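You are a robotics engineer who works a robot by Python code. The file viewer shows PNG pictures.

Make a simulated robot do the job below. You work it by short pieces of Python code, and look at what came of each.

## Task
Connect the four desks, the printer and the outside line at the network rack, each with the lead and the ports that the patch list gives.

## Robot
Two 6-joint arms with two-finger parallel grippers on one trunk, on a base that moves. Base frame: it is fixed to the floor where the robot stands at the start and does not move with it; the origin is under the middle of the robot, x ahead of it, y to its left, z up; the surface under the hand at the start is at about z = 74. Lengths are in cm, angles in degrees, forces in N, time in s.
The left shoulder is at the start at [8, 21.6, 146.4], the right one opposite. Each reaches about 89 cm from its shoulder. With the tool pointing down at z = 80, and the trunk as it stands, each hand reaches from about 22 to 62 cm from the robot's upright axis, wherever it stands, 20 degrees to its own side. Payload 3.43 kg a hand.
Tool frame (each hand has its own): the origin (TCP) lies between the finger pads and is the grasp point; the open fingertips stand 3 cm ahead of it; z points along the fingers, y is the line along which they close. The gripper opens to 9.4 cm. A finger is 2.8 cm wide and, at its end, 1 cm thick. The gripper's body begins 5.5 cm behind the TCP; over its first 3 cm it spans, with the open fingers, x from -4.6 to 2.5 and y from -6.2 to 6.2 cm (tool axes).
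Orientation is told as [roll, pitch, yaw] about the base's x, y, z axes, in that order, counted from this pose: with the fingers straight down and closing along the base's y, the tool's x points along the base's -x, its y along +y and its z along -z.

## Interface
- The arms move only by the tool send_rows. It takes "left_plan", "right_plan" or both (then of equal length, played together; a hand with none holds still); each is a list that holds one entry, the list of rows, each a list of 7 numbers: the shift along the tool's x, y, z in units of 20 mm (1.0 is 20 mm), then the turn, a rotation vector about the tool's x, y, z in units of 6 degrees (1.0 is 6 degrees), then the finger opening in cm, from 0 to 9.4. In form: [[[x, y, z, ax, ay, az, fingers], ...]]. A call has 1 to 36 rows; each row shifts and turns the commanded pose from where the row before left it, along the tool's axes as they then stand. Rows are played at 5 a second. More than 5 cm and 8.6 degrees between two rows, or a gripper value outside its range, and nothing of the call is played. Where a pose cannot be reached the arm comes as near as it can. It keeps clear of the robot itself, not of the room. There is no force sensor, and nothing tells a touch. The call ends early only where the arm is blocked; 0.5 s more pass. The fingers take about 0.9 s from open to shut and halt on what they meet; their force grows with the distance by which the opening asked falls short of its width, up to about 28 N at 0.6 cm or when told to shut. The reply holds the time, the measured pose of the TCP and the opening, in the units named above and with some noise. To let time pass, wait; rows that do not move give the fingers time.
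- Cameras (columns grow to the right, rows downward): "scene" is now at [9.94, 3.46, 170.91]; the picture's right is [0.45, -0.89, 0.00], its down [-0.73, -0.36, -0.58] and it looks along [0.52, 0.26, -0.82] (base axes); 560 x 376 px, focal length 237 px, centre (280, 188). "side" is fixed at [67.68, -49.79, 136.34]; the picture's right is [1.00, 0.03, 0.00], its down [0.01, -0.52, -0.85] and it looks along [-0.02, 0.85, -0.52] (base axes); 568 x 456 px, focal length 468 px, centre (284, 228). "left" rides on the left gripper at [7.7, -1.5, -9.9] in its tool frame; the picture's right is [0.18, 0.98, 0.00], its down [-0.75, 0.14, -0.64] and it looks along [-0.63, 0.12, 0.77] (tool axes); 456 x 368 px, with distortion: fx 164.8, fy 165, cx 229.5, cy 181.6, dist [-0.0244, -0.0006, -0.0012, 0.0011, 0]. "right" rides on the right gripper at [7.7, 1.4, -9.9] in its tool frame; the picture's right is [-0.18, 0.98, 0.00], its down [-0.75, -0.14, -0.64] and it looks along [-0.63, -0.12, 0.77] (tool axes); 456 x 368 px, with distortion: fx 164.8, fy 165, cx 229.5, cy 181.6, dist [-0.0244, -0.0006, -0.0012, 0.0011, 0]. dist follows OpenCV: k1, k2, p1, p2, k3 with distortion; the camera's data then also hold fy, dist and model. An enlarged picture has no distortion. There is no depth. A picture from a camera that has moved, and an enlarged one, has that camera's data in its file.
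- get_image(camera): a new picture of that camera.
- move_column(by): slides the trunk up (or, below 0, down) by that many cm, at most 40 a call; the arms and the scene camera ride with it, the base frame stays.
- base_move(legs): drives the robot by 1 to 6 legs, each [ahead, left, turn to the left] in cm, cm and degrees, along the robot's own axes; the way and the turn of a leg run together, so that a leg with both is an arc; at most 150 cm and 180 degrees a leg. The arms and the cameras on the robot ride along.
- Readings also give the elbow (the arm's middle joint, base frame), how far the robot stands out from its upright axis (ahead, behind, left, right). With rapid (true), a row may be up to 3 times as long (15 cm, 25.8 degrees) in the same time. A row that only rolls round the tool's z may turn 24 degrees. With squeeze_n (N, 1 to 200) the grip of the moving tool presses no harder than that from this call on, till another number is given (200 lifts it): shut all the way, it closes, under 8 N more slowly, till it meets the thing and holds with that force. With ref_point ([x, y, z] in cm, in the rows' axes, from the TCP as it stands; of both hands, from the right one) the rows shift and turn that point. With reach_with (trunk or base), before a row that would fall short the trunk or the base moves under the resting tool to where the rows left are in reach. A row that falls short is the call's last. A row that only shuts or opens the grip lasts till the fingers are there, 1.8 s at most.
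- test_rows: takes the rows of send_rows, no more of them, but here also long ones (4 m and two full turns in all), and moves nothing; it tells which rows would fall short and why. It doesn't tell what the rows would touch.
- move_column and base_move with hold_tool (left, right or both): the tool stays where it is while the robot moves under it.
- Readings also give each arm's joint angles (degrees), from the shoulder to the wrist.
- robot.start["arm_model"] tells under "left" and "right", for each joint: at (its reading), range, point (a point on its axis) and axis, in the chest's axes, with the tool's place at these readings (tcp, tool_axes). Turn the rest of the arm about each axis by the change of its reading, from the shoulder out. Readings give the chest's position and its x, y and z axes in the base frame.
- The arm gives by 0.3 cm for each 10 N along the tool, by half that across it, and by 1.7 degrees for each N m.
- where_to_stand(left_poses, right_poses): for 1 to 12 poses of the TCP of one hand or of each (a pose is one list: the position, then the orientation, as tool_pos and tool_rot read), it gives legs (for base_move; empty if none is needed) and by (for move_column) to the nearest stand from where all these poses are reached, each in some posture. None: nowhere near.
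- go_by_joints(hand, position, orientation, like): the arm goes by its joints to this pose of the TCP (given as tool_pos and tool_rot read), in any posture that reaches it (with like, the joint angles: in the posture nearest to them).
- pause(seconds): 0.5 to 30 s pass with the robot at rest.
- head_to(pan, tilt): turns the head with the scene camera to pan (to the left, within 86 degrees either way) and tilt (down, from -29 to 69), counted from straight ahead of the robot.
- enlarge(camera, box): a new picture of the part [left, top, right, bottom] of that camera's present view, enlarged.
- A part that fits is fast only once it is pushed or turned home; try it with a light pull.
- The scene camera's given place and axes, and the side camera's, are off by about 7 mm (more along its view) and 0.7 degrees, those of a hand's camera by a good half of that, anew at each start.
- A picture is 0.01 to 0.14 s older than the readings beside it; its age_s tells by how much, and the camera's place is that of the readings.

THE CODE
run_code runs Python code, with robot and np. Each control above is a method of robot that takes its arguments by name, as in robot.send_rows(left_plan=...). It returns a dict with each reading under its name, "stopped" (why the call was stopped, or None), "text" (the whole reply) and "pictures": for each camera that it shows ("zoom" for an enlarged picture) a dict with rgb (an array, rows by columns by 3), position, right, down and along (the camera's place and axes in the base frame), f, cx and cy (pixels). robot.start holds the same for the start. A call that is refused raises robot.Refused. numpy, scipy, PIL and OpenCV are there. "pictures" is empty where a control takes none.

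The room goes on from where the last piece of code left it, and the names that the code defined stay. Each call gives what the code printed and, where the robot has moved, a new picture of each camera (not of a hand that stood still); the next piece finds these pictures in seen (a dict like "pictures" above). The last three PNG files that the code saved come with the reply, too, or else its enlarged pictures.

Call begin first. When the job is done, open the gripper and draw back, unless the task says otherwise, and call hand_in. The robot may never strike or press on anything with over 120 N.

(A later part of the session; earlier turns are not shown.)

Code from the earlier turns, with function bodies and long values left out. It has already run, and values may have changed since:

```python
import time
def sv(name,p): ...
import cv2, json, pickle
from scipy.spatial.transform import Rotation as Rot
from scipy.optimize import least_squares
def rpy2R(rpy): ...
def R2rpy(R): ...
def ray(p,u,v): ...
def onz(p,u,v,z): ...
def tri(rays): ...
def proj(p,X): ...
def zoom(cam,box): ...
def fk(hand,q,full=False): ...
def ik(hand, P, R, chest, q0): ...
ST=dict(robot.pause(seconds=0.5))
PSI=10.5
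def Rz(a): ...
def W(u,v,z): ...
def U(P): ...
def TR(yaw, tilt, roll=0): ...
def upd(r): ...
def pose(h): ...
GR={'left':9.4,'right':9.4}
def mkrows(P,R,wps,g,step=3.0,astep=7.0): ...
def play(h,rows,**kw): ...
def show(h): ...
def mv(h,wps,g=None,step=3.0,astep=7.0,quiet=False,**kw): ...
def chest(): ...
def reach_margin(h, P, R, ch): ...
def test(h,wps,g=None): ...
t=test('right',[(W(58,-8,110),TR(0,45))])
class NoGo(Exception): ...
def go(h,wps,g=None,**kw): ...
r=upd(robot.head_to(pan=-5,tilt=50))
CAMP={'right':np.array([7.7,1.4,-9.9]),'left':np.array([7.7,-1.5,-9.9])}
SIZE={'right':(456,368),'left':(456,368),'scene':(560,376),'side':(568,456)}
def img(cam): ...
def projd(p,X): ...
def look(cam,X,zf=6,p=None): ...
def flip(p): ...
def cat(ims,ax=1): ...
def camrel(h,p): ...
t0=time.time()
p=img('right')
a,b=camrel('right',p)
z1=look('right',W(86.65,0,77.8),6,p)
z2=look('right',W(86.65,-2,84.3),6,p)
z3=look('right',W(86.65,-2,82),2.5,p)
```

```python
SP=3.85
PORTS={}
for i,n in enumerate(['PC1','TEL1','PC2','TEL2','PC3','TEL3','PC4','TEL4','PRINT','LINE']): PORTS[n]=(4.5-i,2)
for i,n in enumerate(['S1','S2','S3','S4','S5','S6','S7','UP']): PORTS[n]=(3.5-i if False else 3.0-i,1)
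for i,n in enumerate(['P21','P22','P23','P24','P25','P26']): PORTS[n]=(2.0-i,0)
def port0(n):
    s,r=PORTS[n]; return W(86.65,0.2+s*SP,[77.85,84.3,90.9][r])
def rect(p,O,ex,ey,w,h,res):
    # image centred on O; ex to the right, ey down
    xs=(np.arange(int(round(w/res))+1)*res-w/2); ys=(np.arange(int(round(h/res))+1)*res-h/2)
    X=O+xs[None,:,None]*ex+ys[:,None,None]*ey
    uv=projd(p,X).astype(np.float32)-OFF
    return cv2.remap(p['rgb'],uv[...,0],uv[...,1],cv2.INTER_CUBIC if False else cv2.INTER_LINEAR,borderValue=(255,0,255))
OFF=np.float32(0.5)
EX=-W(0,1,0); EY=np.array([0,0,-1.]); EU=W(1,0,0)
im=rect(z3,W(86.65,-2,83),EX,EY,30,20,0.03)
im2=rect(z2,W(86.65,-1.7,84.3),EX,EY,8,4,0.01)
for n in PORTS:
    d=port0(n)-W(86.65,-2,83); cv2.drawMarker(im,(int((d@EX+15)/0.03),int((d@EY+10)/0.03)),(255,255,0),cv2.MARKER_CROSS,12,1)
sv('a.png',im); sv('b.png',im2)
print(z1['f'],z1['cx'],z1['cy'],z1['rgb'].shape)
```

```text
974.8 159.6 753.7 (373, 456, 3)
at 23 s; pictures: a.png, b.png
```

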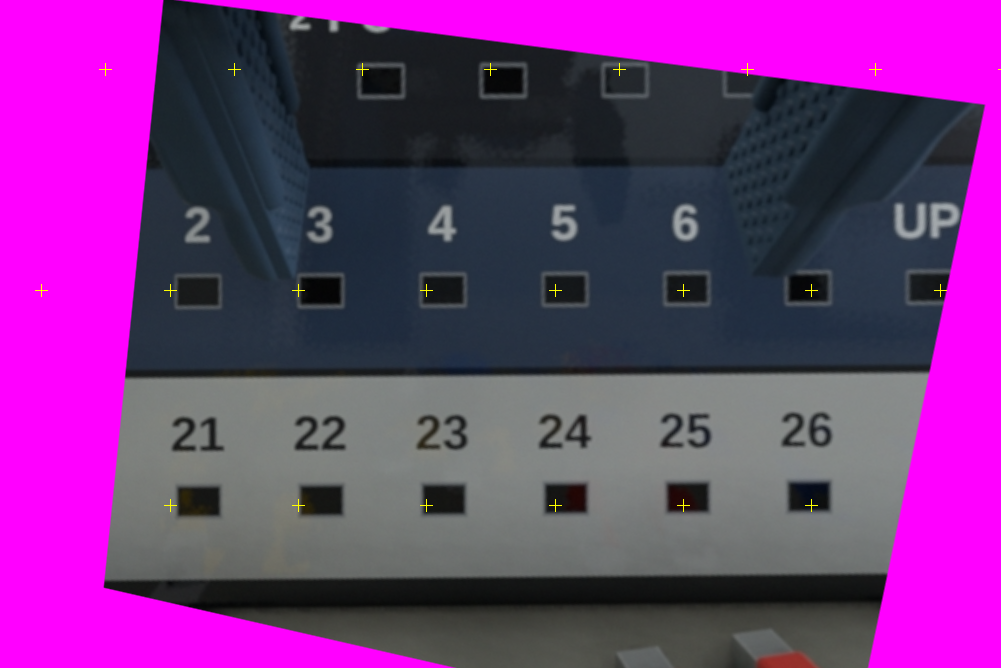

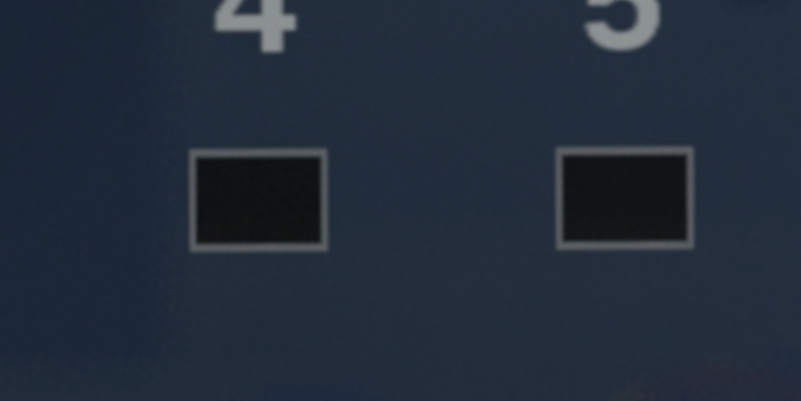

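```python
import math
CAMR={}
for h,sg in (('right',-1),('left',1)):
    al=np.array([-0.6312,sg*0.1185,0.7665]); al/=np.linalg.norm(al)
    ri=np.array([sg*0.1845,0.9828,0]); ri-=al*(ri@al); ri/=np.linalg.norm(ri)
    CAMR[h]=np.array([ri,np.cross(al,ri),al]).T
CMD={h:pose(h) for h in ('left','right')}
def mv(h,wps,g=None,step=3.0,astep=7.0,quiet=False,**kw):
    if g is not None: GR[h]=g
    P,R=CMD[h]
    r=play(h,mkrows(P,R,wps,GR[h],step,astep),**kw)
    CMD[h]=(np.array(wps[-1][0],float),wps[-1][1])
    if r.get('stopped') or 'out of reach' in r['text']:
        print('!!',r['text'][:900]); CMD[h]=pose(h)
    if not quiet:
        P,R=pose(h); print(' err',U(P-wps[-1][0]),np.degrees(Rot.from_matrix(R@wps[-1][1].T).as_rotvec()),end=' '); show(h)
    return r
def test(h,wps,g=None):
    P,R=CMD[h]
    rows=mkrows(P,R,wps,GR[h] if g is None else g,step=6,astep=12)[:36]
    return robot.test_rows(**{h+'_plan':[rows]})
def campose(p): 
    M=np.array([p['right'],p['down'],p['along']],float).T
    u_,_,vt=np.linalg.svd(M); return np.array(p['position'],float),u_@vt
VIEWS=[]
def grabface(h):
    p=img(h); zs=[]
    for v in (11,0,-11):
        for z in (80,89):
            uv=projd(p,W(87,v,z))
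            if 20<uv[0]<436 and 10<uv[1]<215: zs.append(look(h,W(87,v,z),3.5,p))
    VIEWS.append(dict(h=h,p=p,zs=zs,cmd=CMD[h],meas=pose(h),q=ST[h+'_joint angles'],chest=chest()))
    c,Rc=campose(p); P,R=CMD[h]
    print('   cam in cmd',R.T@(c-P),np.degrees(Rot.from_matrix(R.T@Rc@CAMR[h].T).as_rotvec()),len(zs))
grabface('right')
for u,v,z,yaw,tilt,roll in [(80,8,92,0,60,0),(78,-10,92,0,60,0),(80,0,90,25,50,0),(80,2,90,-25,50,0),(76,0,96,0,45,25),(76,0,96,0,45,-25),(81,-3,83,0,30,0),(81,8,86,0,30,0),(79,-8,97,0,30,0),(70,0,92,0,55,0)]:
    try:
        go('right',[(W(u,v,z),TR(yaw,tilt,roll))]); grabface('right')
    except NoGo as e: print('nogo',e)
```

```text
cam in cmd [  7.62   1.42 -10.11] [-0.08  0.03 -0.06] 6
 err [ 0.04 -0.01 -0.16] [ 0.05  0.01 -0.11] right uvz [80.04  7.99 91.84] rpy [  0.1 -60.   -0.2] g 9.42 q [-23.8, 11.5, 0.0, 96.9, -26.3, -53.8, 29.1]
   cam in cmd [ 7.81  1.5  -9.83] [ 0.03 -0.05  0.05] 6
 err [ 0.05  0.11 -0.05] [ 0.12 -0.08 -0.03] right uvz [78.05 -9.89 91.95] rpy [  0.2 -60.1  -0.2] g 9.42 q [1.5, 2.7, 0.0, 108.1, 1.2, -50.8, -1.1]
   cam in cmd [ 7.78  1.58 -9.92] [-0.02  0.12  0.12] 6
 err [-0.12 -0.23  0.16] [ 0.28 -0.29  0.08] right uvz [79.88 -0.23 90.16] rpy [  0.1 -50.4  25. ] g 9.42 q [-2.9, 11.2, 0.0, 99.2, 18.6, -63.3, -22.7]
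   cam in cmd [  7.71   1.29 -10.12] [-0.09 -0.3  -0.01] 6
 err [0.03 0.05 0.02] [ 0.19 -0.05  0.23] right uvz [80.03  2.05 90.02] rpy [  0.3 -50.  -25. ] g 9.42 q [-22.7, 17.2, 0.0, 90.9, -36.4, -73.2, 47.7]
   cam in cmd [  7.68   1.43 -10.01] [-0.24  0.02  0.1 ] 6
 err [ 0.17 -0.02 -0.01] [ 0.06 -0.06  0.37] right uvz [76.17 -0.02 95.99] rpy [ 33.5 -39.9 -22.6] g 9.42 q [-4.1, 8.7, 0.0, 113.9, 14.8, -74.5, 17.1]
   cam in cmd [ 7.67  1.22 -9.95] [-0.3   0.05 -0.3 ] 6
 err [ 0.09  0.12 -0.07] [ 0.03 -0.04  0.09] right uvz [76.09  0.12 95.93] rpy [-33.4 -39.9  23. ] g 9.42 q [-21.9, 12.8, 0.0, 108.3, -33.4, -82.4, 4.4]
   cam in cmd [ 7.69  1.55 -9.9 ] [ 0.02 -0.07 -0.02] 6
 err [-0.02  0.01 -0.06] [ 0.33 -0.35  0.15] right uvz [80.98 -2.99 82.94] rpy [  0.3 -30.4  -0. ] g 9.42 q [-7.1, 19.3, 0.0, 83.3, -3.7, -72.4, 7.7]
   cam in cmd [ 7.6   1.45 -9.83] [-0.28 -0.37 -0.09] 3
 err [ 0.23  0.16 -0.11] [ 0.24 -0.36  0.1 ] right uvz [81.23  8.16 85.89] rpy [  0.2 -30.4   0. ] g 9.42 q [-19.9, 24.4, 0.0, 80.5, -10.3, -76.3, 20.2]
   cam in cmd [ 7.67  1.56 -9.75] [-0.28 -0.35  0.01] 3
 err [ 0.04  0.01 -0.14] [ 0.24 -0.36  0.2 ] right uvz [79.04 -7.99 96.86] rpy [  0.2 -30.4   0.1] g 9.42 q [-1.0, 22.4, 0.0, 105.0, -0.5, -97.0, 1.2]
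   cam in cmd [ 7.83  1.39 -9.96] [-0.28 -0.41 -0.12] 6
 err [ 0.18 -0.32  0.  ] [-0.   -0.31  0.32] right uvz [70.18 -0.32 92.  ] rpy [ -0.1 -55.3   0.4] g 9.42 q [-16.7, -5.3, 0.0, 119.6, -15.7, -61.0, 17.5]
   cam in cmd [ 7.73  1.24 -9.71] [-0.33 -0.29 -0.22] 6
at 41 s; pictures: scene, right, side, 147_zoom.png, 148_zoom.png, 149_zoom.png
```

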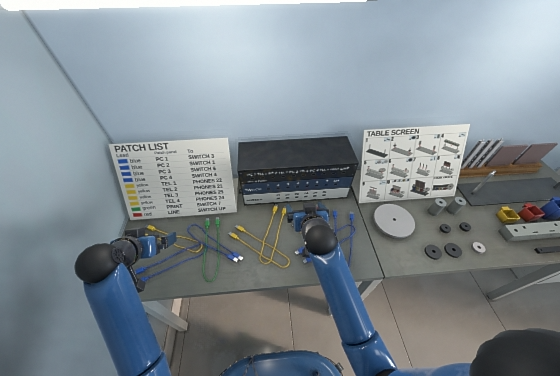

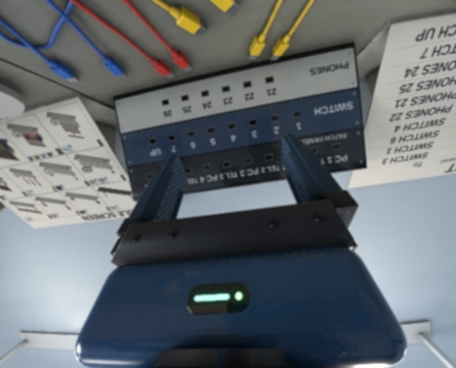

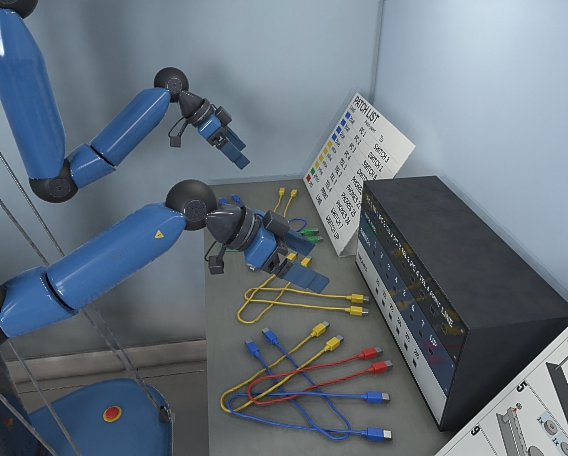

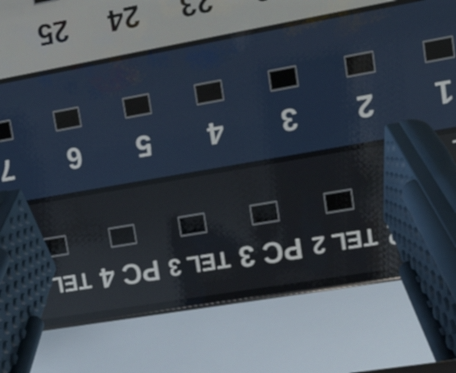

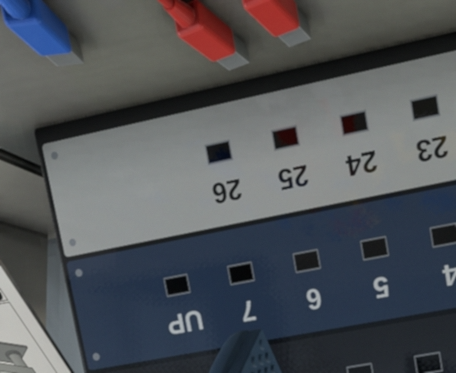

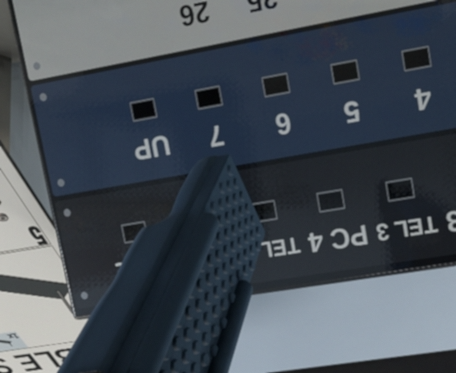

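```python
RES=0.02
def mk_tmpl(wi=1.27,hi=0.89,b=0.07):
    ss=8; Wp,Hp=81,61
    xs=((np.arange(Wp*ss)+.5)/ss-Wp/2)*RES; ys=((np.arange(Hp*ss)+.5)/ss-Hp/2)*RES
    d=np.maximum(np.abs(xs)[None]-wi/2,np.abs(ys)[:,None]-hi/2)
    rim=((d>0)&(d<b)).astype(np.float32); inn=((d<=0)&(d>-0.14)).astype(np.float32)
    rim=cv2.resize(rim,(Wp,Hp),interpolation=cv2.INTER_AREA); inn=cv2.resize(inn,(Wp,Hp),interpolation=cv2.INTER_AREA)
    return rim/rim.sum()-inn/inn.sum()
TM=mk_tmpl()
def quads():
    yy,xx=np.mgrid[:61,:81]; a=(xx-40)*RES/0.67; b=(yy-30)*RES/0.48
    out=[]
    for m in (a>np.abs(b),-a>np.abs(b),b>np.abs(a),-b>np.abs(a)):
        t=TM*m; pos=np.clip(t,0,None); neg=np.clip(-t,0,None); out.append((pos/pos.sum()-neg/neg.sum()).astype(np.float32))
    return out
TQ=quads()
def findport(p,X,sr=1.2):
    w,h=1.6+2*sr,1.2+2*sr
    im=rect(p,X,EX,EY,w,h,RES)
    bad=((im[...,0]==255)&(im[...,1]==0)).astype(np.float32)
    g=im.astype(np.float32)[...,1]; g=cv2.GaussianBlur(g,(0,0),0.8)
    cs=np.array([cv2.matchTemplate(g,t,cv2.TM_CCORR) for t in TQ])
    bb=cv2.matchTemplate(bad,np.ones((61,81),np.float32),cv2.TM_CCORR)
    c=cs.mean(0); sc=cs.min(0)+0.5*c; sc[bb>0.5]=-99
    j,i=np.unravel_index(sc.argmax(),sc.shape)
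    if sc[j,i]<0 or not(2<i<c.shape[1]-3 and 2<j<c.shape[0]-3): return None
    if bb[j-2:j+3,i-2:i+3].max()>0.5: return None
    # refine each axis from the two opposite sides separately
    def pk(a):
        k=int(np.argmax(a[1:-1]))+1; den=a[k-1]-2*a[k]+a[k+1]
        return k+(0.5*(a[k-1]-a[k+1])/den if den<0 else 0)
    i0,i1,j0,j1=max(i-5,0),min(i+6,c.shape[1]),max(j-5,0),min(j+6,c.shape[0])
    xi=[pk(cs[k][j,i0:i1])+i0 for k in (0,1)]; yj=[pk(cs[k][j0:j1,i])+j0 for k in (2,3)]
    dx=(np.mean(xi)+40)*RES-w/2; dy=(np.mean(yj)+30)*RES-h/2
    return X+dx*EX+dy*EY,float(cs[:,j,i].min()),float(c[j,i]),(xi[0]-xi[1])*RES,(yj[0]-yj[1])*RES
def port1(n):
    s,r=PORTS[n]; return W(87.2,0.0+s*3.8,[77.9,84.3,90.7][r])
def detect(V,pf=port1,sr=1.2):
    obs=[]
    for z in V['zs']:
        for n in PORTS:
            uv=projd(z,pf(n))
            if not(10<uv[0]<z['rgb'].shape[1]-10 and 10<uv[1]<z['rgb'].shape[0]-10): continue
            f=findport(z,pf(n),sr)
            if f is None or f[1]<12 or f[1]<0.5*f[2]: continue
            uv=projd(z,f[0]); obs.append((n,(uv[0]-z['cx'])/z['f'],(uv[1]-z['cy'])/z['f'],f))
    V['obs']=obs; return obs
for V in VIEWS:
    o=detect(V); d=np.array([U(x[3][0]-port1(x[0])) for x in o])
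    print(len(o),np.median(d,0),d.std(0),np.median([x[3][3:] for x in o],0))
def grid(n,g):
    # g: u0,v0,z0,yaw,sp,dz1,dz2,off1,off2
    s,r=PORTS[n]
    return W(g[0],g[1],g[2])+Rz(PSI+g[3])@np.array([0,s*g[4]+[0,g[7],g[8]][r],[0,g[5],g[6]][r]])
def toolpose(V,src):
    if src=='cmd': return V['cmd']
    if src=='meas': return V['meas']
    if src=='cam':
        c,Rc=campose(V['p']); R=Rc@CAMR[V['h']].T; return c-R@CAMP[V['h']],R
    if src=='fk':
        P,R=fk(V['h'],V['q']); return V['chest'][0]+V['chest'][1]@P,V['chest'][1]@R
def resid(x,src,views):
    out=[]
    for V in views:
        P,R=toolpose(V,src); c=P+R@(CAMP[V['h']]+x[0:3]); Rc=R@Rot.from_rotvec(np.radians(x[3:6])).as_matrix()@CAMR[V['h']]
        X=(np.array([grid(o[0],x[6:]) for o in V['obs']])-c)@Rc
        out.append((X[:,:2]-np.array([o[1:3] for o in V['obs']])*X[:,2:]).ravel())
    return np.concatenate(out)
x0=np.r_[np.zeros(6),87.2,0,77.9,0,3.8,6.4,12.8,0,0]
for src in ('cmd','meas','cam','fk'):
    s=least_squares(resid,x0,args=(src,VIEWS),loss='soft_l1',f_scale=0.05)
    print(src,'rms',np.round(np.sqrt(np.mean(s.fun**2)),3),'med',np.round(np.median(np.abs(s.fun)),3),s.x.round(3).tolist())
```

```text
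33 [ 0.   -0.26 -0.07] [0.   0.09 0.05] [-0.01 -0.02]
33 [-0.   -0.16  0.  ] [0.   0.16 0.06] [-0.02 -0.02]
34 [ 0.   -0.37 -0.13] [0.   0.09 0.05] [-0.01 -0.02]
35 [ 0.   -0.1  -0.08] [0.   0.13 0.06] [-0.02 -0.02]
32 [-0.   -0.49 -0.13] [0.   0.11 0.04] [-0.03 -0.02]
41 [ 0.   -0.37 -0.15] [0.   0.09 0.06] [-0.01 -0.03]
43 [-0.   -0.24 -0.17] [0.   0.12 0.06] [-0.02 -0.03]
9 [-0.   -0.17 -0.3 ] [0.   0.11 0.05] [0.03 0.01]
18 [ 0.   -0.01 -0.21] [0.   0.2  0.05] [0.02 0.02]
44 [-0.   -0.35 -0.17] [0.   0.1  0.09] [-0.01 -0.04]
46 [ 0.   -0.25 -0.16] [0.   0.11 0.04] [-0.04 -0.04]
cmd rms 0.077 med 0.043 [0.774, 0.026, -0.664, -0.208, -0.397, 0.124, 86.637, -0.312, 77.487, 0.347, 3.809, 6.497, 13.021, 0.016, 0.022]
meas rms 0.068 med 0.037 [0.47, -0.109, -0.45, -0.31, 0.04, 0.018, 86.809, -0.344, 77.513, 0.549, 3.778, 6.468, 12.931, -0.006, -0.005]
cam rms 0.04 med 0.03 [0.662, 0.095, -0.267, -0.016, -0.372, 0.298, 86.845, -0.235, 77.443, 0.215, 3.786, 6.46, 12.927, -0.006, -0.011]
fk rms 0.071 med 0.044 [0.395, -0.081, -0.487, -0.26, 0.334, 0.04, 86.784, -0.35, 77.372, 0.541, 3.784, 6.5, 12.96, 0.001, -0.008]
at 41 s; pictures: none, as the robot has not moved
```

```python
s=least_squares(resid,x0,args=('cam',VIEWS),loss='soft_l1',f_scale=0.05); xc=s.x
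MOUNT={'right':xc[:6].copy(),'left':np.zeros(6)}
def fixcam(h,p):
    c,Rc=campose(p); R=Rc@CAMR[h].T; m=MOUNT[h]
    Rn=R@Rot.from_rotvec(np.radians(m[3:6])).as_matrix()@CAMR[h]
    q=dict(p); q['position']=c+R@m[:3]; q['right'],q['down'],q['along']=Rn.T
    return q
G=xc[6:].copy()
def portp(n): return grid(n,G)
for V in VIEWS:
    V2=dict(V); V2['zs']=[fixcam(V['h'],z) for z in V['zs']]
    o=detect(V2,portp,0.4); V['obs']=o
    d=np.array([U(x[3][0]-portp(x[0])) for x in o])
    print(len(o),np.median(d,0).round(3).tolist(),d.std(0).round(3).tolist(),np.median([x[3][3:] for x in o],0).round(3).tolist())
def resid2(x,src,views):
    out=[]
    for V in views:
        P,R=toolpose(V,src); c=P+R@(CAMP[V['h']]+x[0:3]); Rc=R@Rot.from_rotvec(np.radians(x[3:6])).as_matrix()@CAMR[V['h']]
        X=(np.array([grid(o[0],x[6:]) for o in V['obs']])-c)@Rc
        m=np.array([o[1:3] for o in V['obs']]); r2=(m**2).sum(1,keepdims=True)
        m=m*(1+x[15]+x[16]*r2)+x[17:19]
        out.append((X[:,:2]-m*X[:,2:]).ravel())
    return np.concatenate(out)
s=least_squares(resid,x0,args=('cam',VIEWS),loss='soft_l1',f_scale=0.05); print(np.sqrt(np.mean(s.fun**2)),s.x.round(3).tolist())
s2=least_squares(resid2,np.r_[x0,0,0,0,0],args=('cam',VIEWS),loss='soft_l1',f_scale=0.05); print(np.sqrt(np.mean(s2.fun**2)),s2.x.round(4).tolist())
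# free per-view poses
for V in VIEWS:
    f=lambda y:resid(np.r_[y,s.x[6:]],'cam',[V])
    sv_=least_squares(f,s.x[:6]); print(np.round(np.sqrt(np.mean(sv_.fun**2)),4),sv_.x.round(2))
```

```text
33 [0.0, 0.009, 0.035] [0.0, 0.029, 0.02] [-0.003, -0.011]
33 [-0.0, 0.015, -0.033] [0.0, 0.022, 0.011] [-0.01, -0.013]
34 [-0.0, -0.001, -0.031] [0.0, 0.015, 0.005] [-0.001, -0.01]
35 [0.0, 0.016, 0.029] [0.0, 0.01, 0.015] [-0.003, -0.012]
32 [-0.0, -0.087, -0.015] [0.0, 0.016, 0.015] [-0.014, -0.012]
42 [0.0, -0.026, -0.016] [0.0, 0.026, 0.016] [-0.008, -0.024]
43 [0.0, -0.058, -0.03] [0.0, 0.013, 0.012] [-0.011, -0.022]
9 [0.0, 0.053, 0.025] [0.0, 0.012, 0.012] [0.055, 0.022]
18 [0.0, 0.053, 0.005] [0.0, 0.018, 0.012] [0.056, 0.026]
44 [-0.0, 0.003, 0.094] [0.0, 0.021, 0.017] [-0.003, -0.03]
46 [-0.0, 0.023, -0.017] [0.0, 0.035, 0.017] [-0.028, -0.033]
0.03971414474498515 [0.662, 0.095, -0.267, -0.016, -0.372, 0.298, 86.845, -0.235, 77.443, 0.215, 3.786, 6.46, 12.927, -0.006, -0.01]
0.03926700397837701 [0.6704, 0.0492, -0.3024, 0.0245, -0.2808, 0.3316, 86.8569, -0.2409, 77.4457, 0.1793, 3.7847, 6.4633, 12.9288, -0.0059, -0.0108, -0.0031, 0.0006, 0.0031, 0.0005]
0.0065 [ 0.62  0.12 -0.2   0.06 -0.26  0.35]
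0.0055 [ 0.55  0.12 -0.32  0.05 -0.15  0.35]
0.0071 [ 0.59  0.04 -0.29 -0.14 -0.26  0.27]
0.0067 [ 0.67  0.12 -0.27  0.09 -0.29  0.29]
0.0055 [ 0.61  0.17 -0.27 -0.01 -0.26  0.3 ]
0.0047 [ 0.56  0.07 -0.23 -0.07 -0.2   0.26]
0.0052 [ 0.52  0.16 -0.34  0.03 -0.14  0.33]
0.0052 [ 0.63  0.06 -0.28 -0.06 -0.23  0.41]
0.0041 [ 0.6   0.06 -0.21  0.11 -0.26  0.3 ]
0.0055 [ 0.59  0.05 -0.19 -0.13 -0.12  0.33]
0.006 [ 0.7   0.12 -0.39  0.06 -0.38  0.26]
at 41 s; pictures: none, as the robot has not moved
```

```python
def resid3(y,views): return resid(np.r_[y[:10],3.8,6.5,13.0,0,0],'cam',views)
s=least_squares(resid3,xc[:10]); print(np.sqrt(np.mean(s.fun**2)),s.x.round(3).tolist())
MOUNT['right']=s.x[:6].copy(); G=np.r_[s.x[6:10],3.8,6.5,13.0,0,0]
pickle.dump(dict(MOUNT=MOUNT,G=G),open('cal.pkl','wb'))
# bottom edge of the face
z=fixcam('right',VIEWS[7]['zs'][1]) if len(VIEWS[7]['zs'])>1 else None
z=fixcam('right',VIEWS[8]['zs'][1])
im=rect(z,portp('P23')+[0,0,-2],EX,EY,8,6,0.01); sv('c.png',im)
def cimg(h): return fixcam(h,img(h))
def clook(h,X,zf=6,p=None):
    return fixcam(h,look(h,X,zf,p if p is not None else cimg(h)))
def mosaic(h,O,ex,ey,w,hh,res,zf=3,nx=2,ny=2):
    p=cimg(h) if h in MOUNT else img(h); out=rect(p,O,ex,ey,w,hh,res); zs=[]
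    for i in range(nx):
        for j in range(ny):
            z=look(h,O+ex*w*((i+.5)/nx-.5)+ey*hh*((j+.5)/ny-.5),zf,p)
            if h in MOUNT: z=fixcam(h,z)
            zs.append(z); im=rect(z,O,ex,ey,w,hh,res)
            ok=cv2.erode((~((im[...,0]==255)&(im[...,1]==0))).astype(np.uint8),np.ones((7,7)))>0
            out[ok]=im[ok]
    return out,zs
def ticks(im,u0,v0,w,hh,res,st=5):
    im=im.copy()
    for v in np.arange(np.ceil((v0-w/2)/st)*st,v0+w/2,st):
        x=int(round((v0+w/2-v)/res)); cv2.line(im,(x,0),(x,8),(255,255,255),1); cv2.putText(im,'%g'%v,(x-10,22),0,0.45,(255,255,255),1)
    for u in np.arange(np.ceil((u0-hh/2)/st)*st,u0+hh/2,st):
        y=int(round((u0+hh/2-u)/res)); cv2.line(im,(0,y),(8,y),(255,255,255),1); cv2.putText(im,'%g'%u,(10,y+4),0,0.45,(255,255,255),1)
        for v in np.arange(np.ceil((v0-w/2)/st)*st,v0+w/2,st):
            cv2.drawMarker(im,(int(round((v0+w/2-v)/res)),y),(220,220,220),cv2.MARKER_CROSS,5,1)
    return im
def top(h,u,v,w,hh,res=0.04,z=74.6,zf=3,nx=2,ny=2,st=5):
    im,zs=mosaic(h,W(u,v,z),EX,-EU,w,hh,res,zf,nx,ny); return ticks(im,u,v,w,hh,res,st),zs
go('right',[(W(78,-13,97),TR(0,10))])
im,ZA=top('right',71,-13,32,30,0.035,zf=2.5); sv('a.png',im)
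```

```text
Traceback (most recent call last):
  File "code15", line 3, in <module>
    s=least_squares(resid3,xc[:10]); print(np.sqrt(np.mean(s.fun**2)),s.x.round(3).tolist())
TypeError: resid3() missing 1 required positional argument: 'views'
at 41 s; pictures: none, as the robot has not moved
```

```python
s=least_squares(resid3,xc[:10],args=(VIEWS,)); print(np.sqrt(np.mean(s.fun**2)),s.x.round(3).tolist())
MOUNT['right']=s.x[:6].copy(); G=np.r_[s.x[6:10],3.8,6.5,13.0,0,0]
pickle.dump(dict(MOUNT=MOUNT,G=G),open('cal.pkl','wb'))
z=fixcam('right',VIEWS[8]['zs'][1])
im=rect(z,portp('P23')+[0,0,-2],EX,EY,8,6,0.01); sv('c.png',im)
def cimg(h): return fixcam(h,img(h))
def clook(h,X,zf=6,p=None):
    return fixcam(h,look(h,X,zf,p if p is not None else cimg(h)))
def mosaic(h,O,ex,ey,w,hh,res,zf=3,nx=2,ny=2):
    p=cimg(h) if h in MOUNT else img(h); out=rect(p,O,ex,ey,w,hh,res); zs=[]
    for i in range(nx):
        for j in range(ny):
            z=look(h,O+ex*w*((i+.5)/nx-.5)+ey*hh*((j+.5)/ny-.5),zf,p)
            if h in MOUNT: z=fixcam(h,z)
            zs.append(z); im=rect(z,O,ex,ey,w,hh,res)
            ok=cv2.erode((~((im[...,0]==255)&(im[...,1]==0))).astype(np.uint8),np.ones((7,7)))>0
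            out[ok]=im[ok]
    return out,zs
def ticks(im,u0,v0,w,hh,res,st=5):
    im=im.copy()
    for v in np.arange(np.ceil((v0-w/2)/st)*st,v0+w/2,st):
        x=int(round((v0+w/2-v)/res)); cv2.line(im,(x,0),(x,8),(255,255,255),1); cv2.putText(im,'%g'%v,(x-10,22),0,0.45,(255,255,255),1)
    for u in np.arange(np.ceil((u0-hh/2)/st)*st,u0+hh/2,st):
        y=int(round((u0+hh/2-u)/res)); cv2.line(im,(0,y),(8,y),(255,255,255),1); cv2.putText(im,'%g'%u,(10,y+4),0,0.45,(255,255,255),1)
        for v in np.arange(np.ceil((v0-w/2)/st)*st,v0+w/2,st):
            cv2.drawMarker(im,(int(round((v0+w/2-v)/res)),y),(220,220,220),cv2.MARKER_CROSS,5,1)
    return im
def top(h,u,v,w,hh,res=0.04,z=74.6,zf=3,nx=2,ny=2,st=5):
    im,zs=mosaic(h,W(u,v,z),EX,-EU,w,hh,res,zf,nx,ny); return ticks(im,u,v,w,hh,res,st),zs
go('right',[(W(78,-13,97),TR(0,10))])
im,ZA=top('right',71,-13,32,30,0.035,zf=2.5); sv('a.png',im)
```

```text
0.04239563781192603 [0.668, 0.122, -0.306, 0.014, -0.304, 0.313, 86.858, -0.233, 77.378, 0.207]
 err [ 0.09 -0.17 -0.36] [ 0.27 -0.36  0.04] right uvz [ 78.09 -13.17  96.64] rpy [  0.2 -10.4   0. ] g 9.42 q [5.0, 32.3, 0.0, 92.8, 1.2, -114.6, -3.9]
at 43 s; pictures: scene, right, side, c.png, a.png
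```

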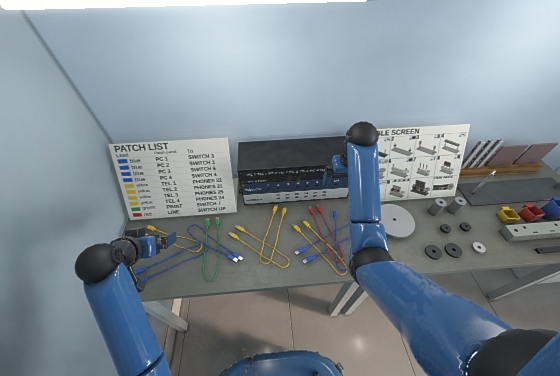

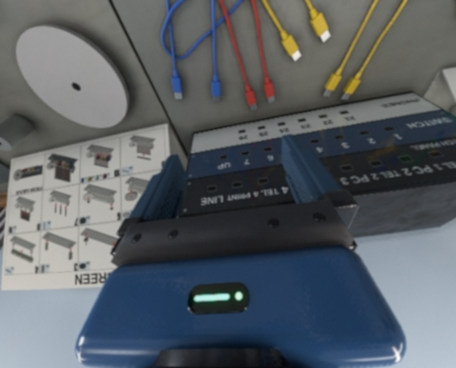

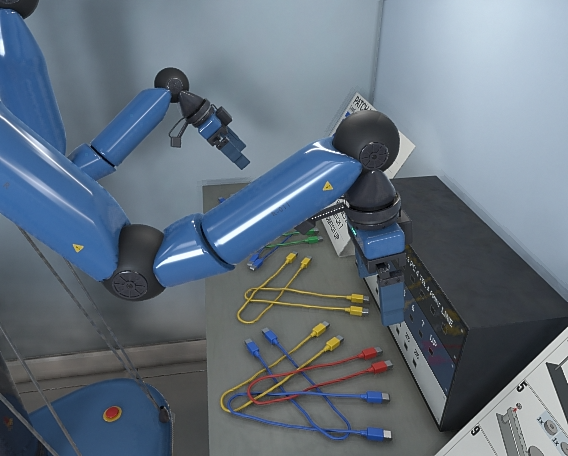

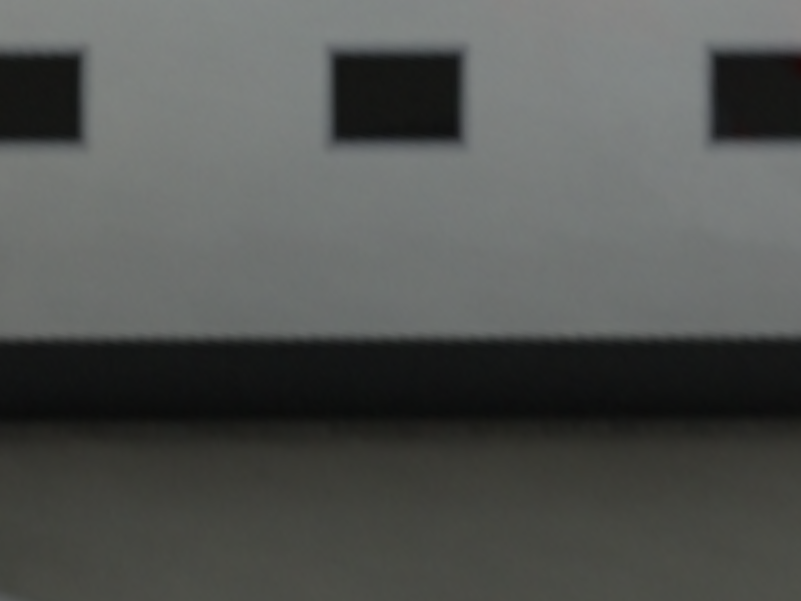

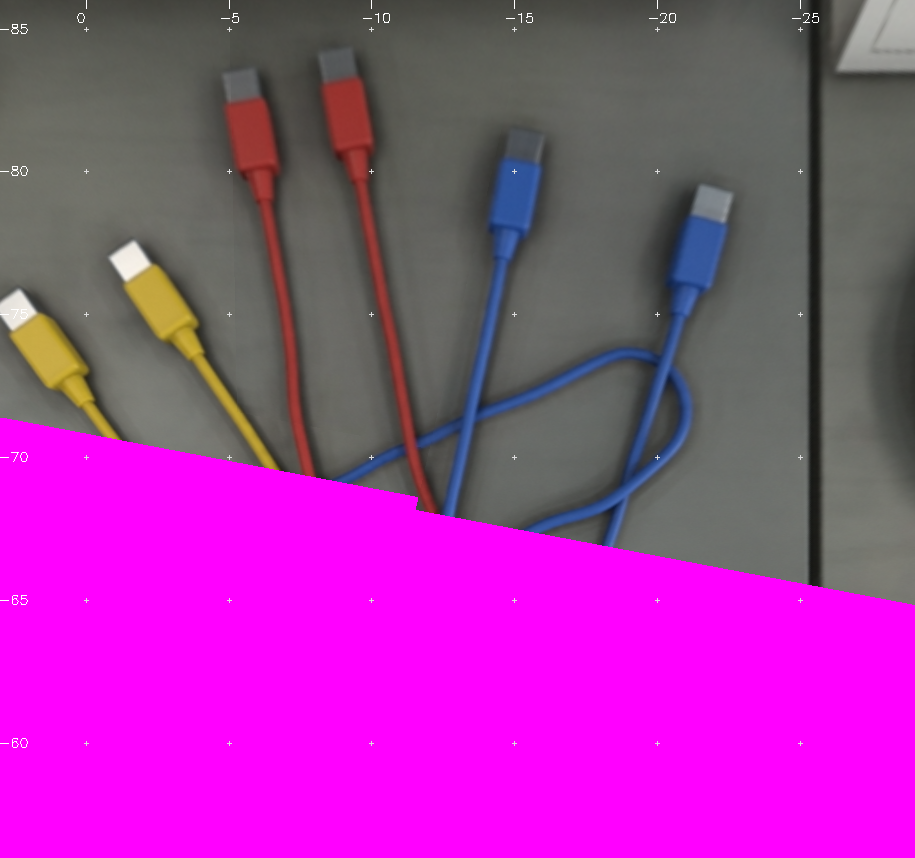

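```python
go('right',[(W(66,-10,92),TR(0,12))])
im,ZA=top('right',70,-10,32,32,0.035,zf=3,nx=3,ny=3); sv('a.png',im)
go('right',[(W(66,12,92),TR(0,12))])
im,ZB=top('right',70,17,36,32,0.035,zf=3,nx=3,ny=3); sv('b.png',im)
z1=zoom('side',[215,360,310,436]); z2=zoom('side',[275,375,370,451]); z3=zoom('side',[235,205,315,270])
sv('c.png',cat([z1,z2,z3]))
```

```text
Traceback (most recent call last):
  File "code17", line 2, in <module>
    go('right',[(W(66,-10,92),TR(0,12))])
    ~~^^^^^^^^^^^^^^^^^^^^^^^^^^^^^^^^^^^
  File "code9", line 5, in go
    if 'every row is in reach' not in t['text']: raise NoGo(t['text'])
                                                 ^^^^^^^^^^^^^^^^^^^^^
NoGo: right hand would fall short: row 1 (row 1: joint 5 at its end (1 is at the shoulder); short by 1.2 cm and 0.0 degrees; another posture of the arm reaches the last pose; with reach_with the robot looks for a place from which the rows are in reach)
at 43 s; pictures: scene, side
```

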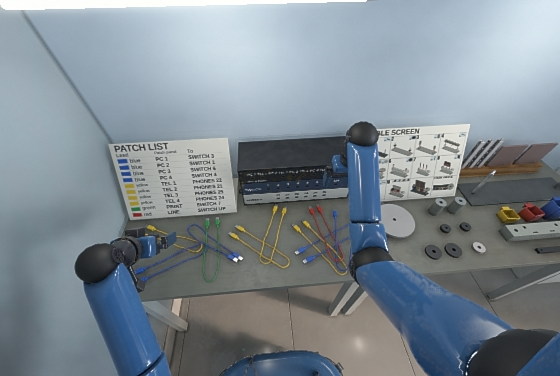

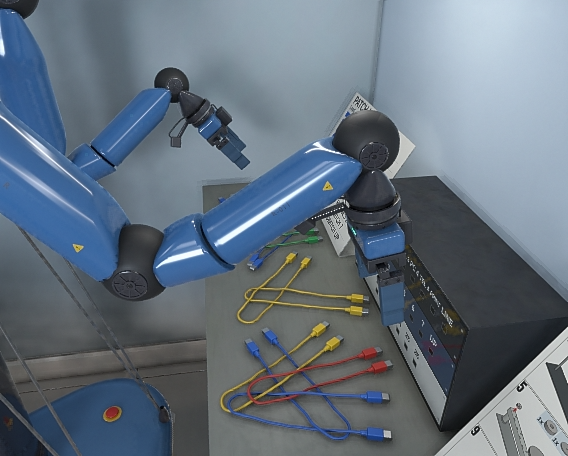

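```python
go('right',[(W(74,-12,93),TR(0,16)),(W(66,-10,88),TR(0,16))])
im,ZA=top('right',70,-10,32,32,0.035,zf=3,nx=3,ny=3); sv('a.png',im)
go('right',[(W(66,14,88),TR(0,16))])
im,ZB=top('right',70,17,36,32,0.035,zf=3,nx=3,ny=3); sv('b.png',im)
z1=zoom('side',[215,360,310,436]); z2=zoom('side',[275,375,370,451])
sv('c.png',cat([z1,z2]))
```

```text
err [ 0.01 -0.1  -0.24] [ 0.27  0.15 -0.02] right uvz [ 66.01 -10.1   87.76] rpy [  0.3 -15.9  -0.1] g 9.42 q [2.0, 5.6, 0.0, 114.6, 0.7, -104.1, -1.2]
 err [0.01 0.04 0.1 ] [ 0.25  0.25 -0.02] right uvz [66.01 14.04 88.1 ] rpy [  0.3 -15.8  -0.1] g 9.42 q [-31.9, 15.8, 0.0, 101.4, -8.5, -103.4, 29.5]
at 47 s; pictures: scene, right, side, a.png, b.png, c.png
```

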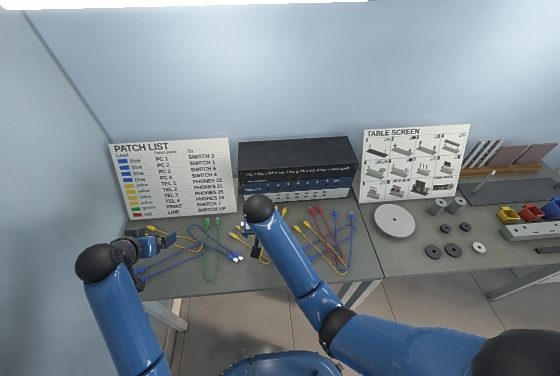

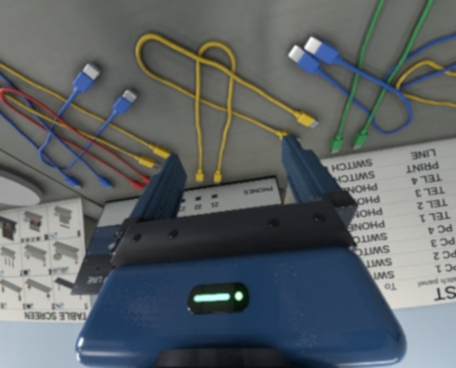

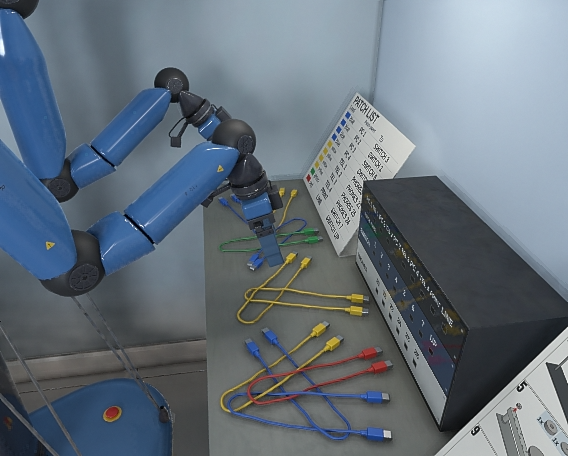

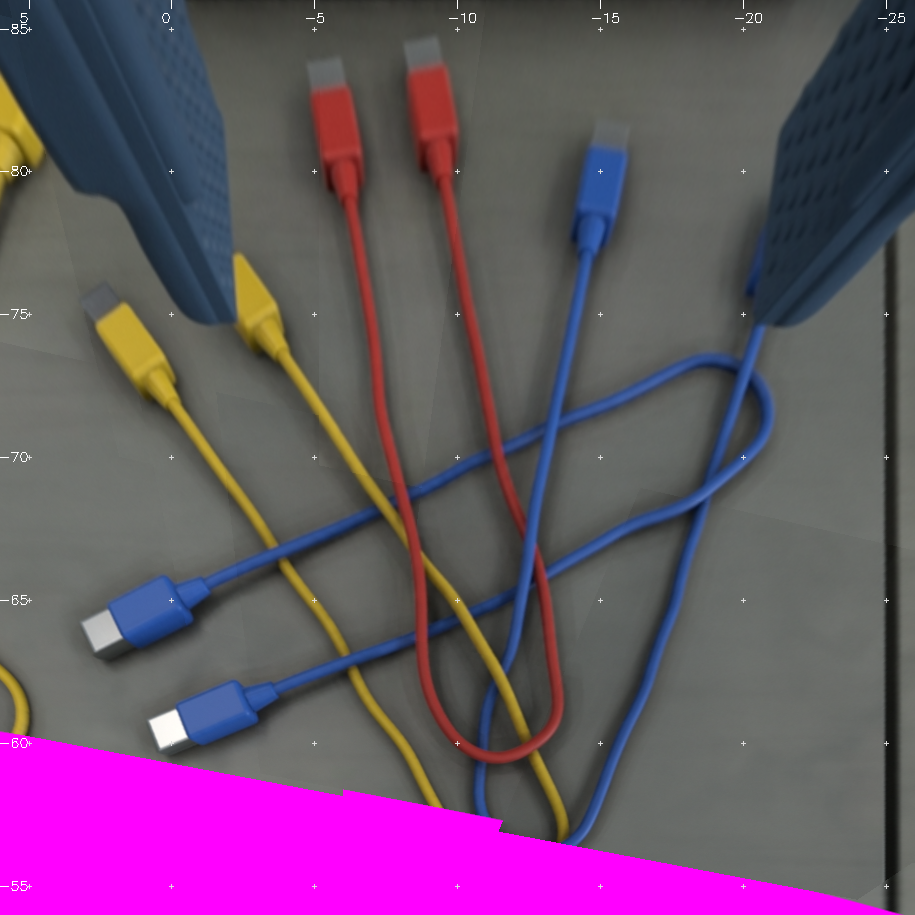

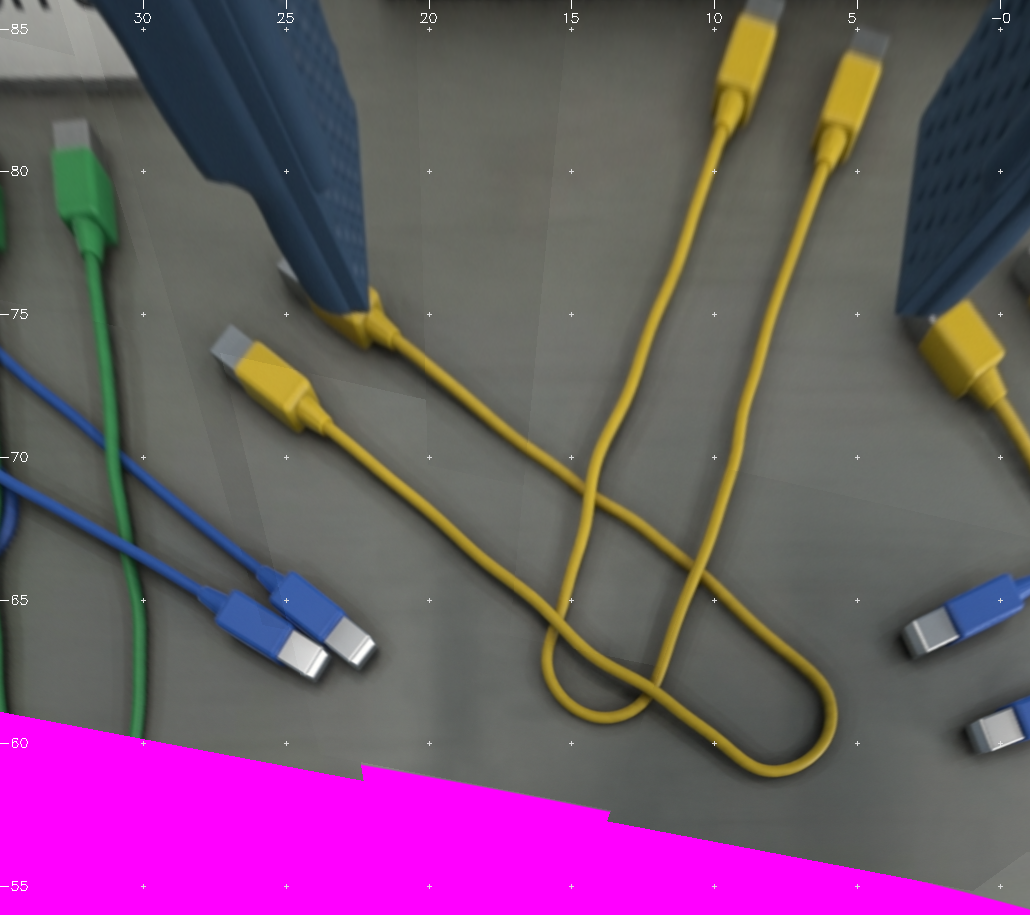

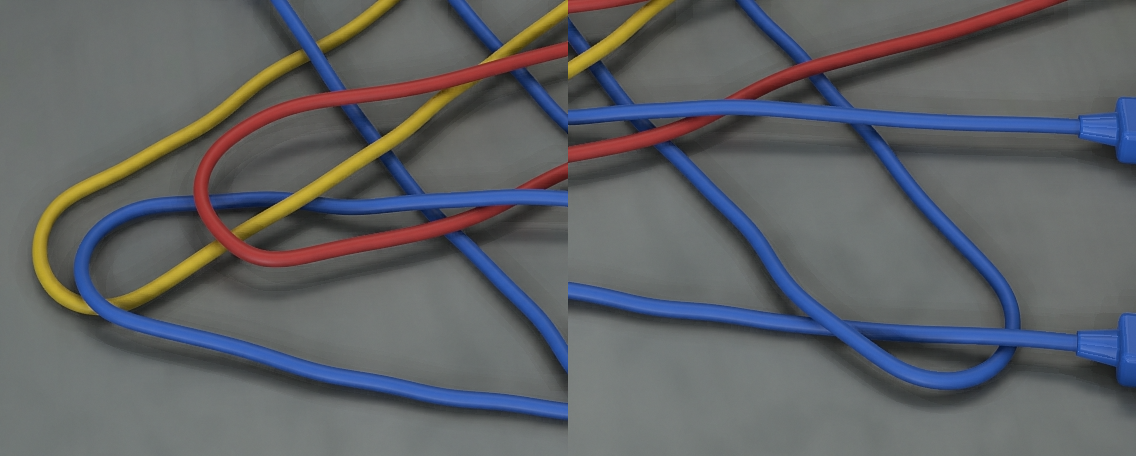

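```python
def grip(h,g,n=1,**kw):
    GR[h]=g
    r=upd(robot.send_rows(**{h+'_plan':[[[0,0,0,0,0,0,float(g)]]*n]},**kw)); return ST[h+'_grip_width']
def toolcam(h,p):
    # picture p with its camera placed in the tool frame
    m=MOUNT[h]; Rn=Rot.from_rotvec(np.radians(m[3:6])).as_matrix()@CAMR[h]
    q=dict(p); q['position']=CAMP[h]+m[:3]; q['right'],q['down'],q['along']=Rn.T
    return q
def ctool(h,p):
    # tool pose from a corrected picture
    m=MOUNT[h]; Rn=Rot.from_rotvec(np.radians(m[3:6])).as_matrix()@CAMR[h]
    c,Rc=campose(p); R=Rc@Rn.T; return c-R@(CAMP[h]+m[:3]),R
def tlook(h,X,zf=6,p=None):
    if p is None: p=img(h)
    return look(h,X,zf,toolcam(h,p))
def drawl(im,p,pts,col=(255,255,0),sc=1,closed=False):
    uv=projd(p,np.array(pts))*sc-0.5
    cv2.polylines(im,[np.round(uv*16).astype(np.int32)],closed,col,1,cv2.LINE_AA,4)
def up(p,sc=2): return cv2.resize(p['rgb'],None,fx=sc,fy=sc,interpolation=cv2.INTER_CUBIC)
def fingers(im,p,g,sc=2):
    for sg in (1,-1):
        y=sg*g/2
        drawl(im,p,[[1.4,y,0],[1.4,y,3],[-1.4,y,3],[-1.4,y,0]],(255,255,0),sc)
        drawl(im,p,[[1.4,y,3],[1.4,y+sg,3],[1.4,y+sg,1]],(255,0,255),sc)
go('right',[(W(70,0,88),TR(0,30))])
FZ=[]
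for g in (5.0,2.4,0.0):
    w=grip('right',g); robot.pause(seconds=0.5); z=toolcam('right',tlook('right',[0,0,2],4)); FZ.append((w,z))
    print(g,w)
ims=[]
for w,z in FZ:
    im=up(z); fingers(im,z,w); ims.append(im[::-1,::-1])
sv('a.png',cat(ims[:2])); sv('b.png',ims[2])
sv('c.png',look('side',pose('right')[0]+[-3,0,3],3.5))
```

```text
err [ 0.25 -0.21 -0.29] [ 0.16 -0.38  0.35] right uvz [70.25 -0.21 87.71] rpy [  0.1 -30.4   0.3] g 9.42 q [-13.7, 5.2, 0.0, 111.2, -6.9, -86.8, 12.4]
5.0 5.03
2.4 2.43
0.0 0.02
at 52 s; pictures: scene, right, side, a.png, b.png, c.png
```

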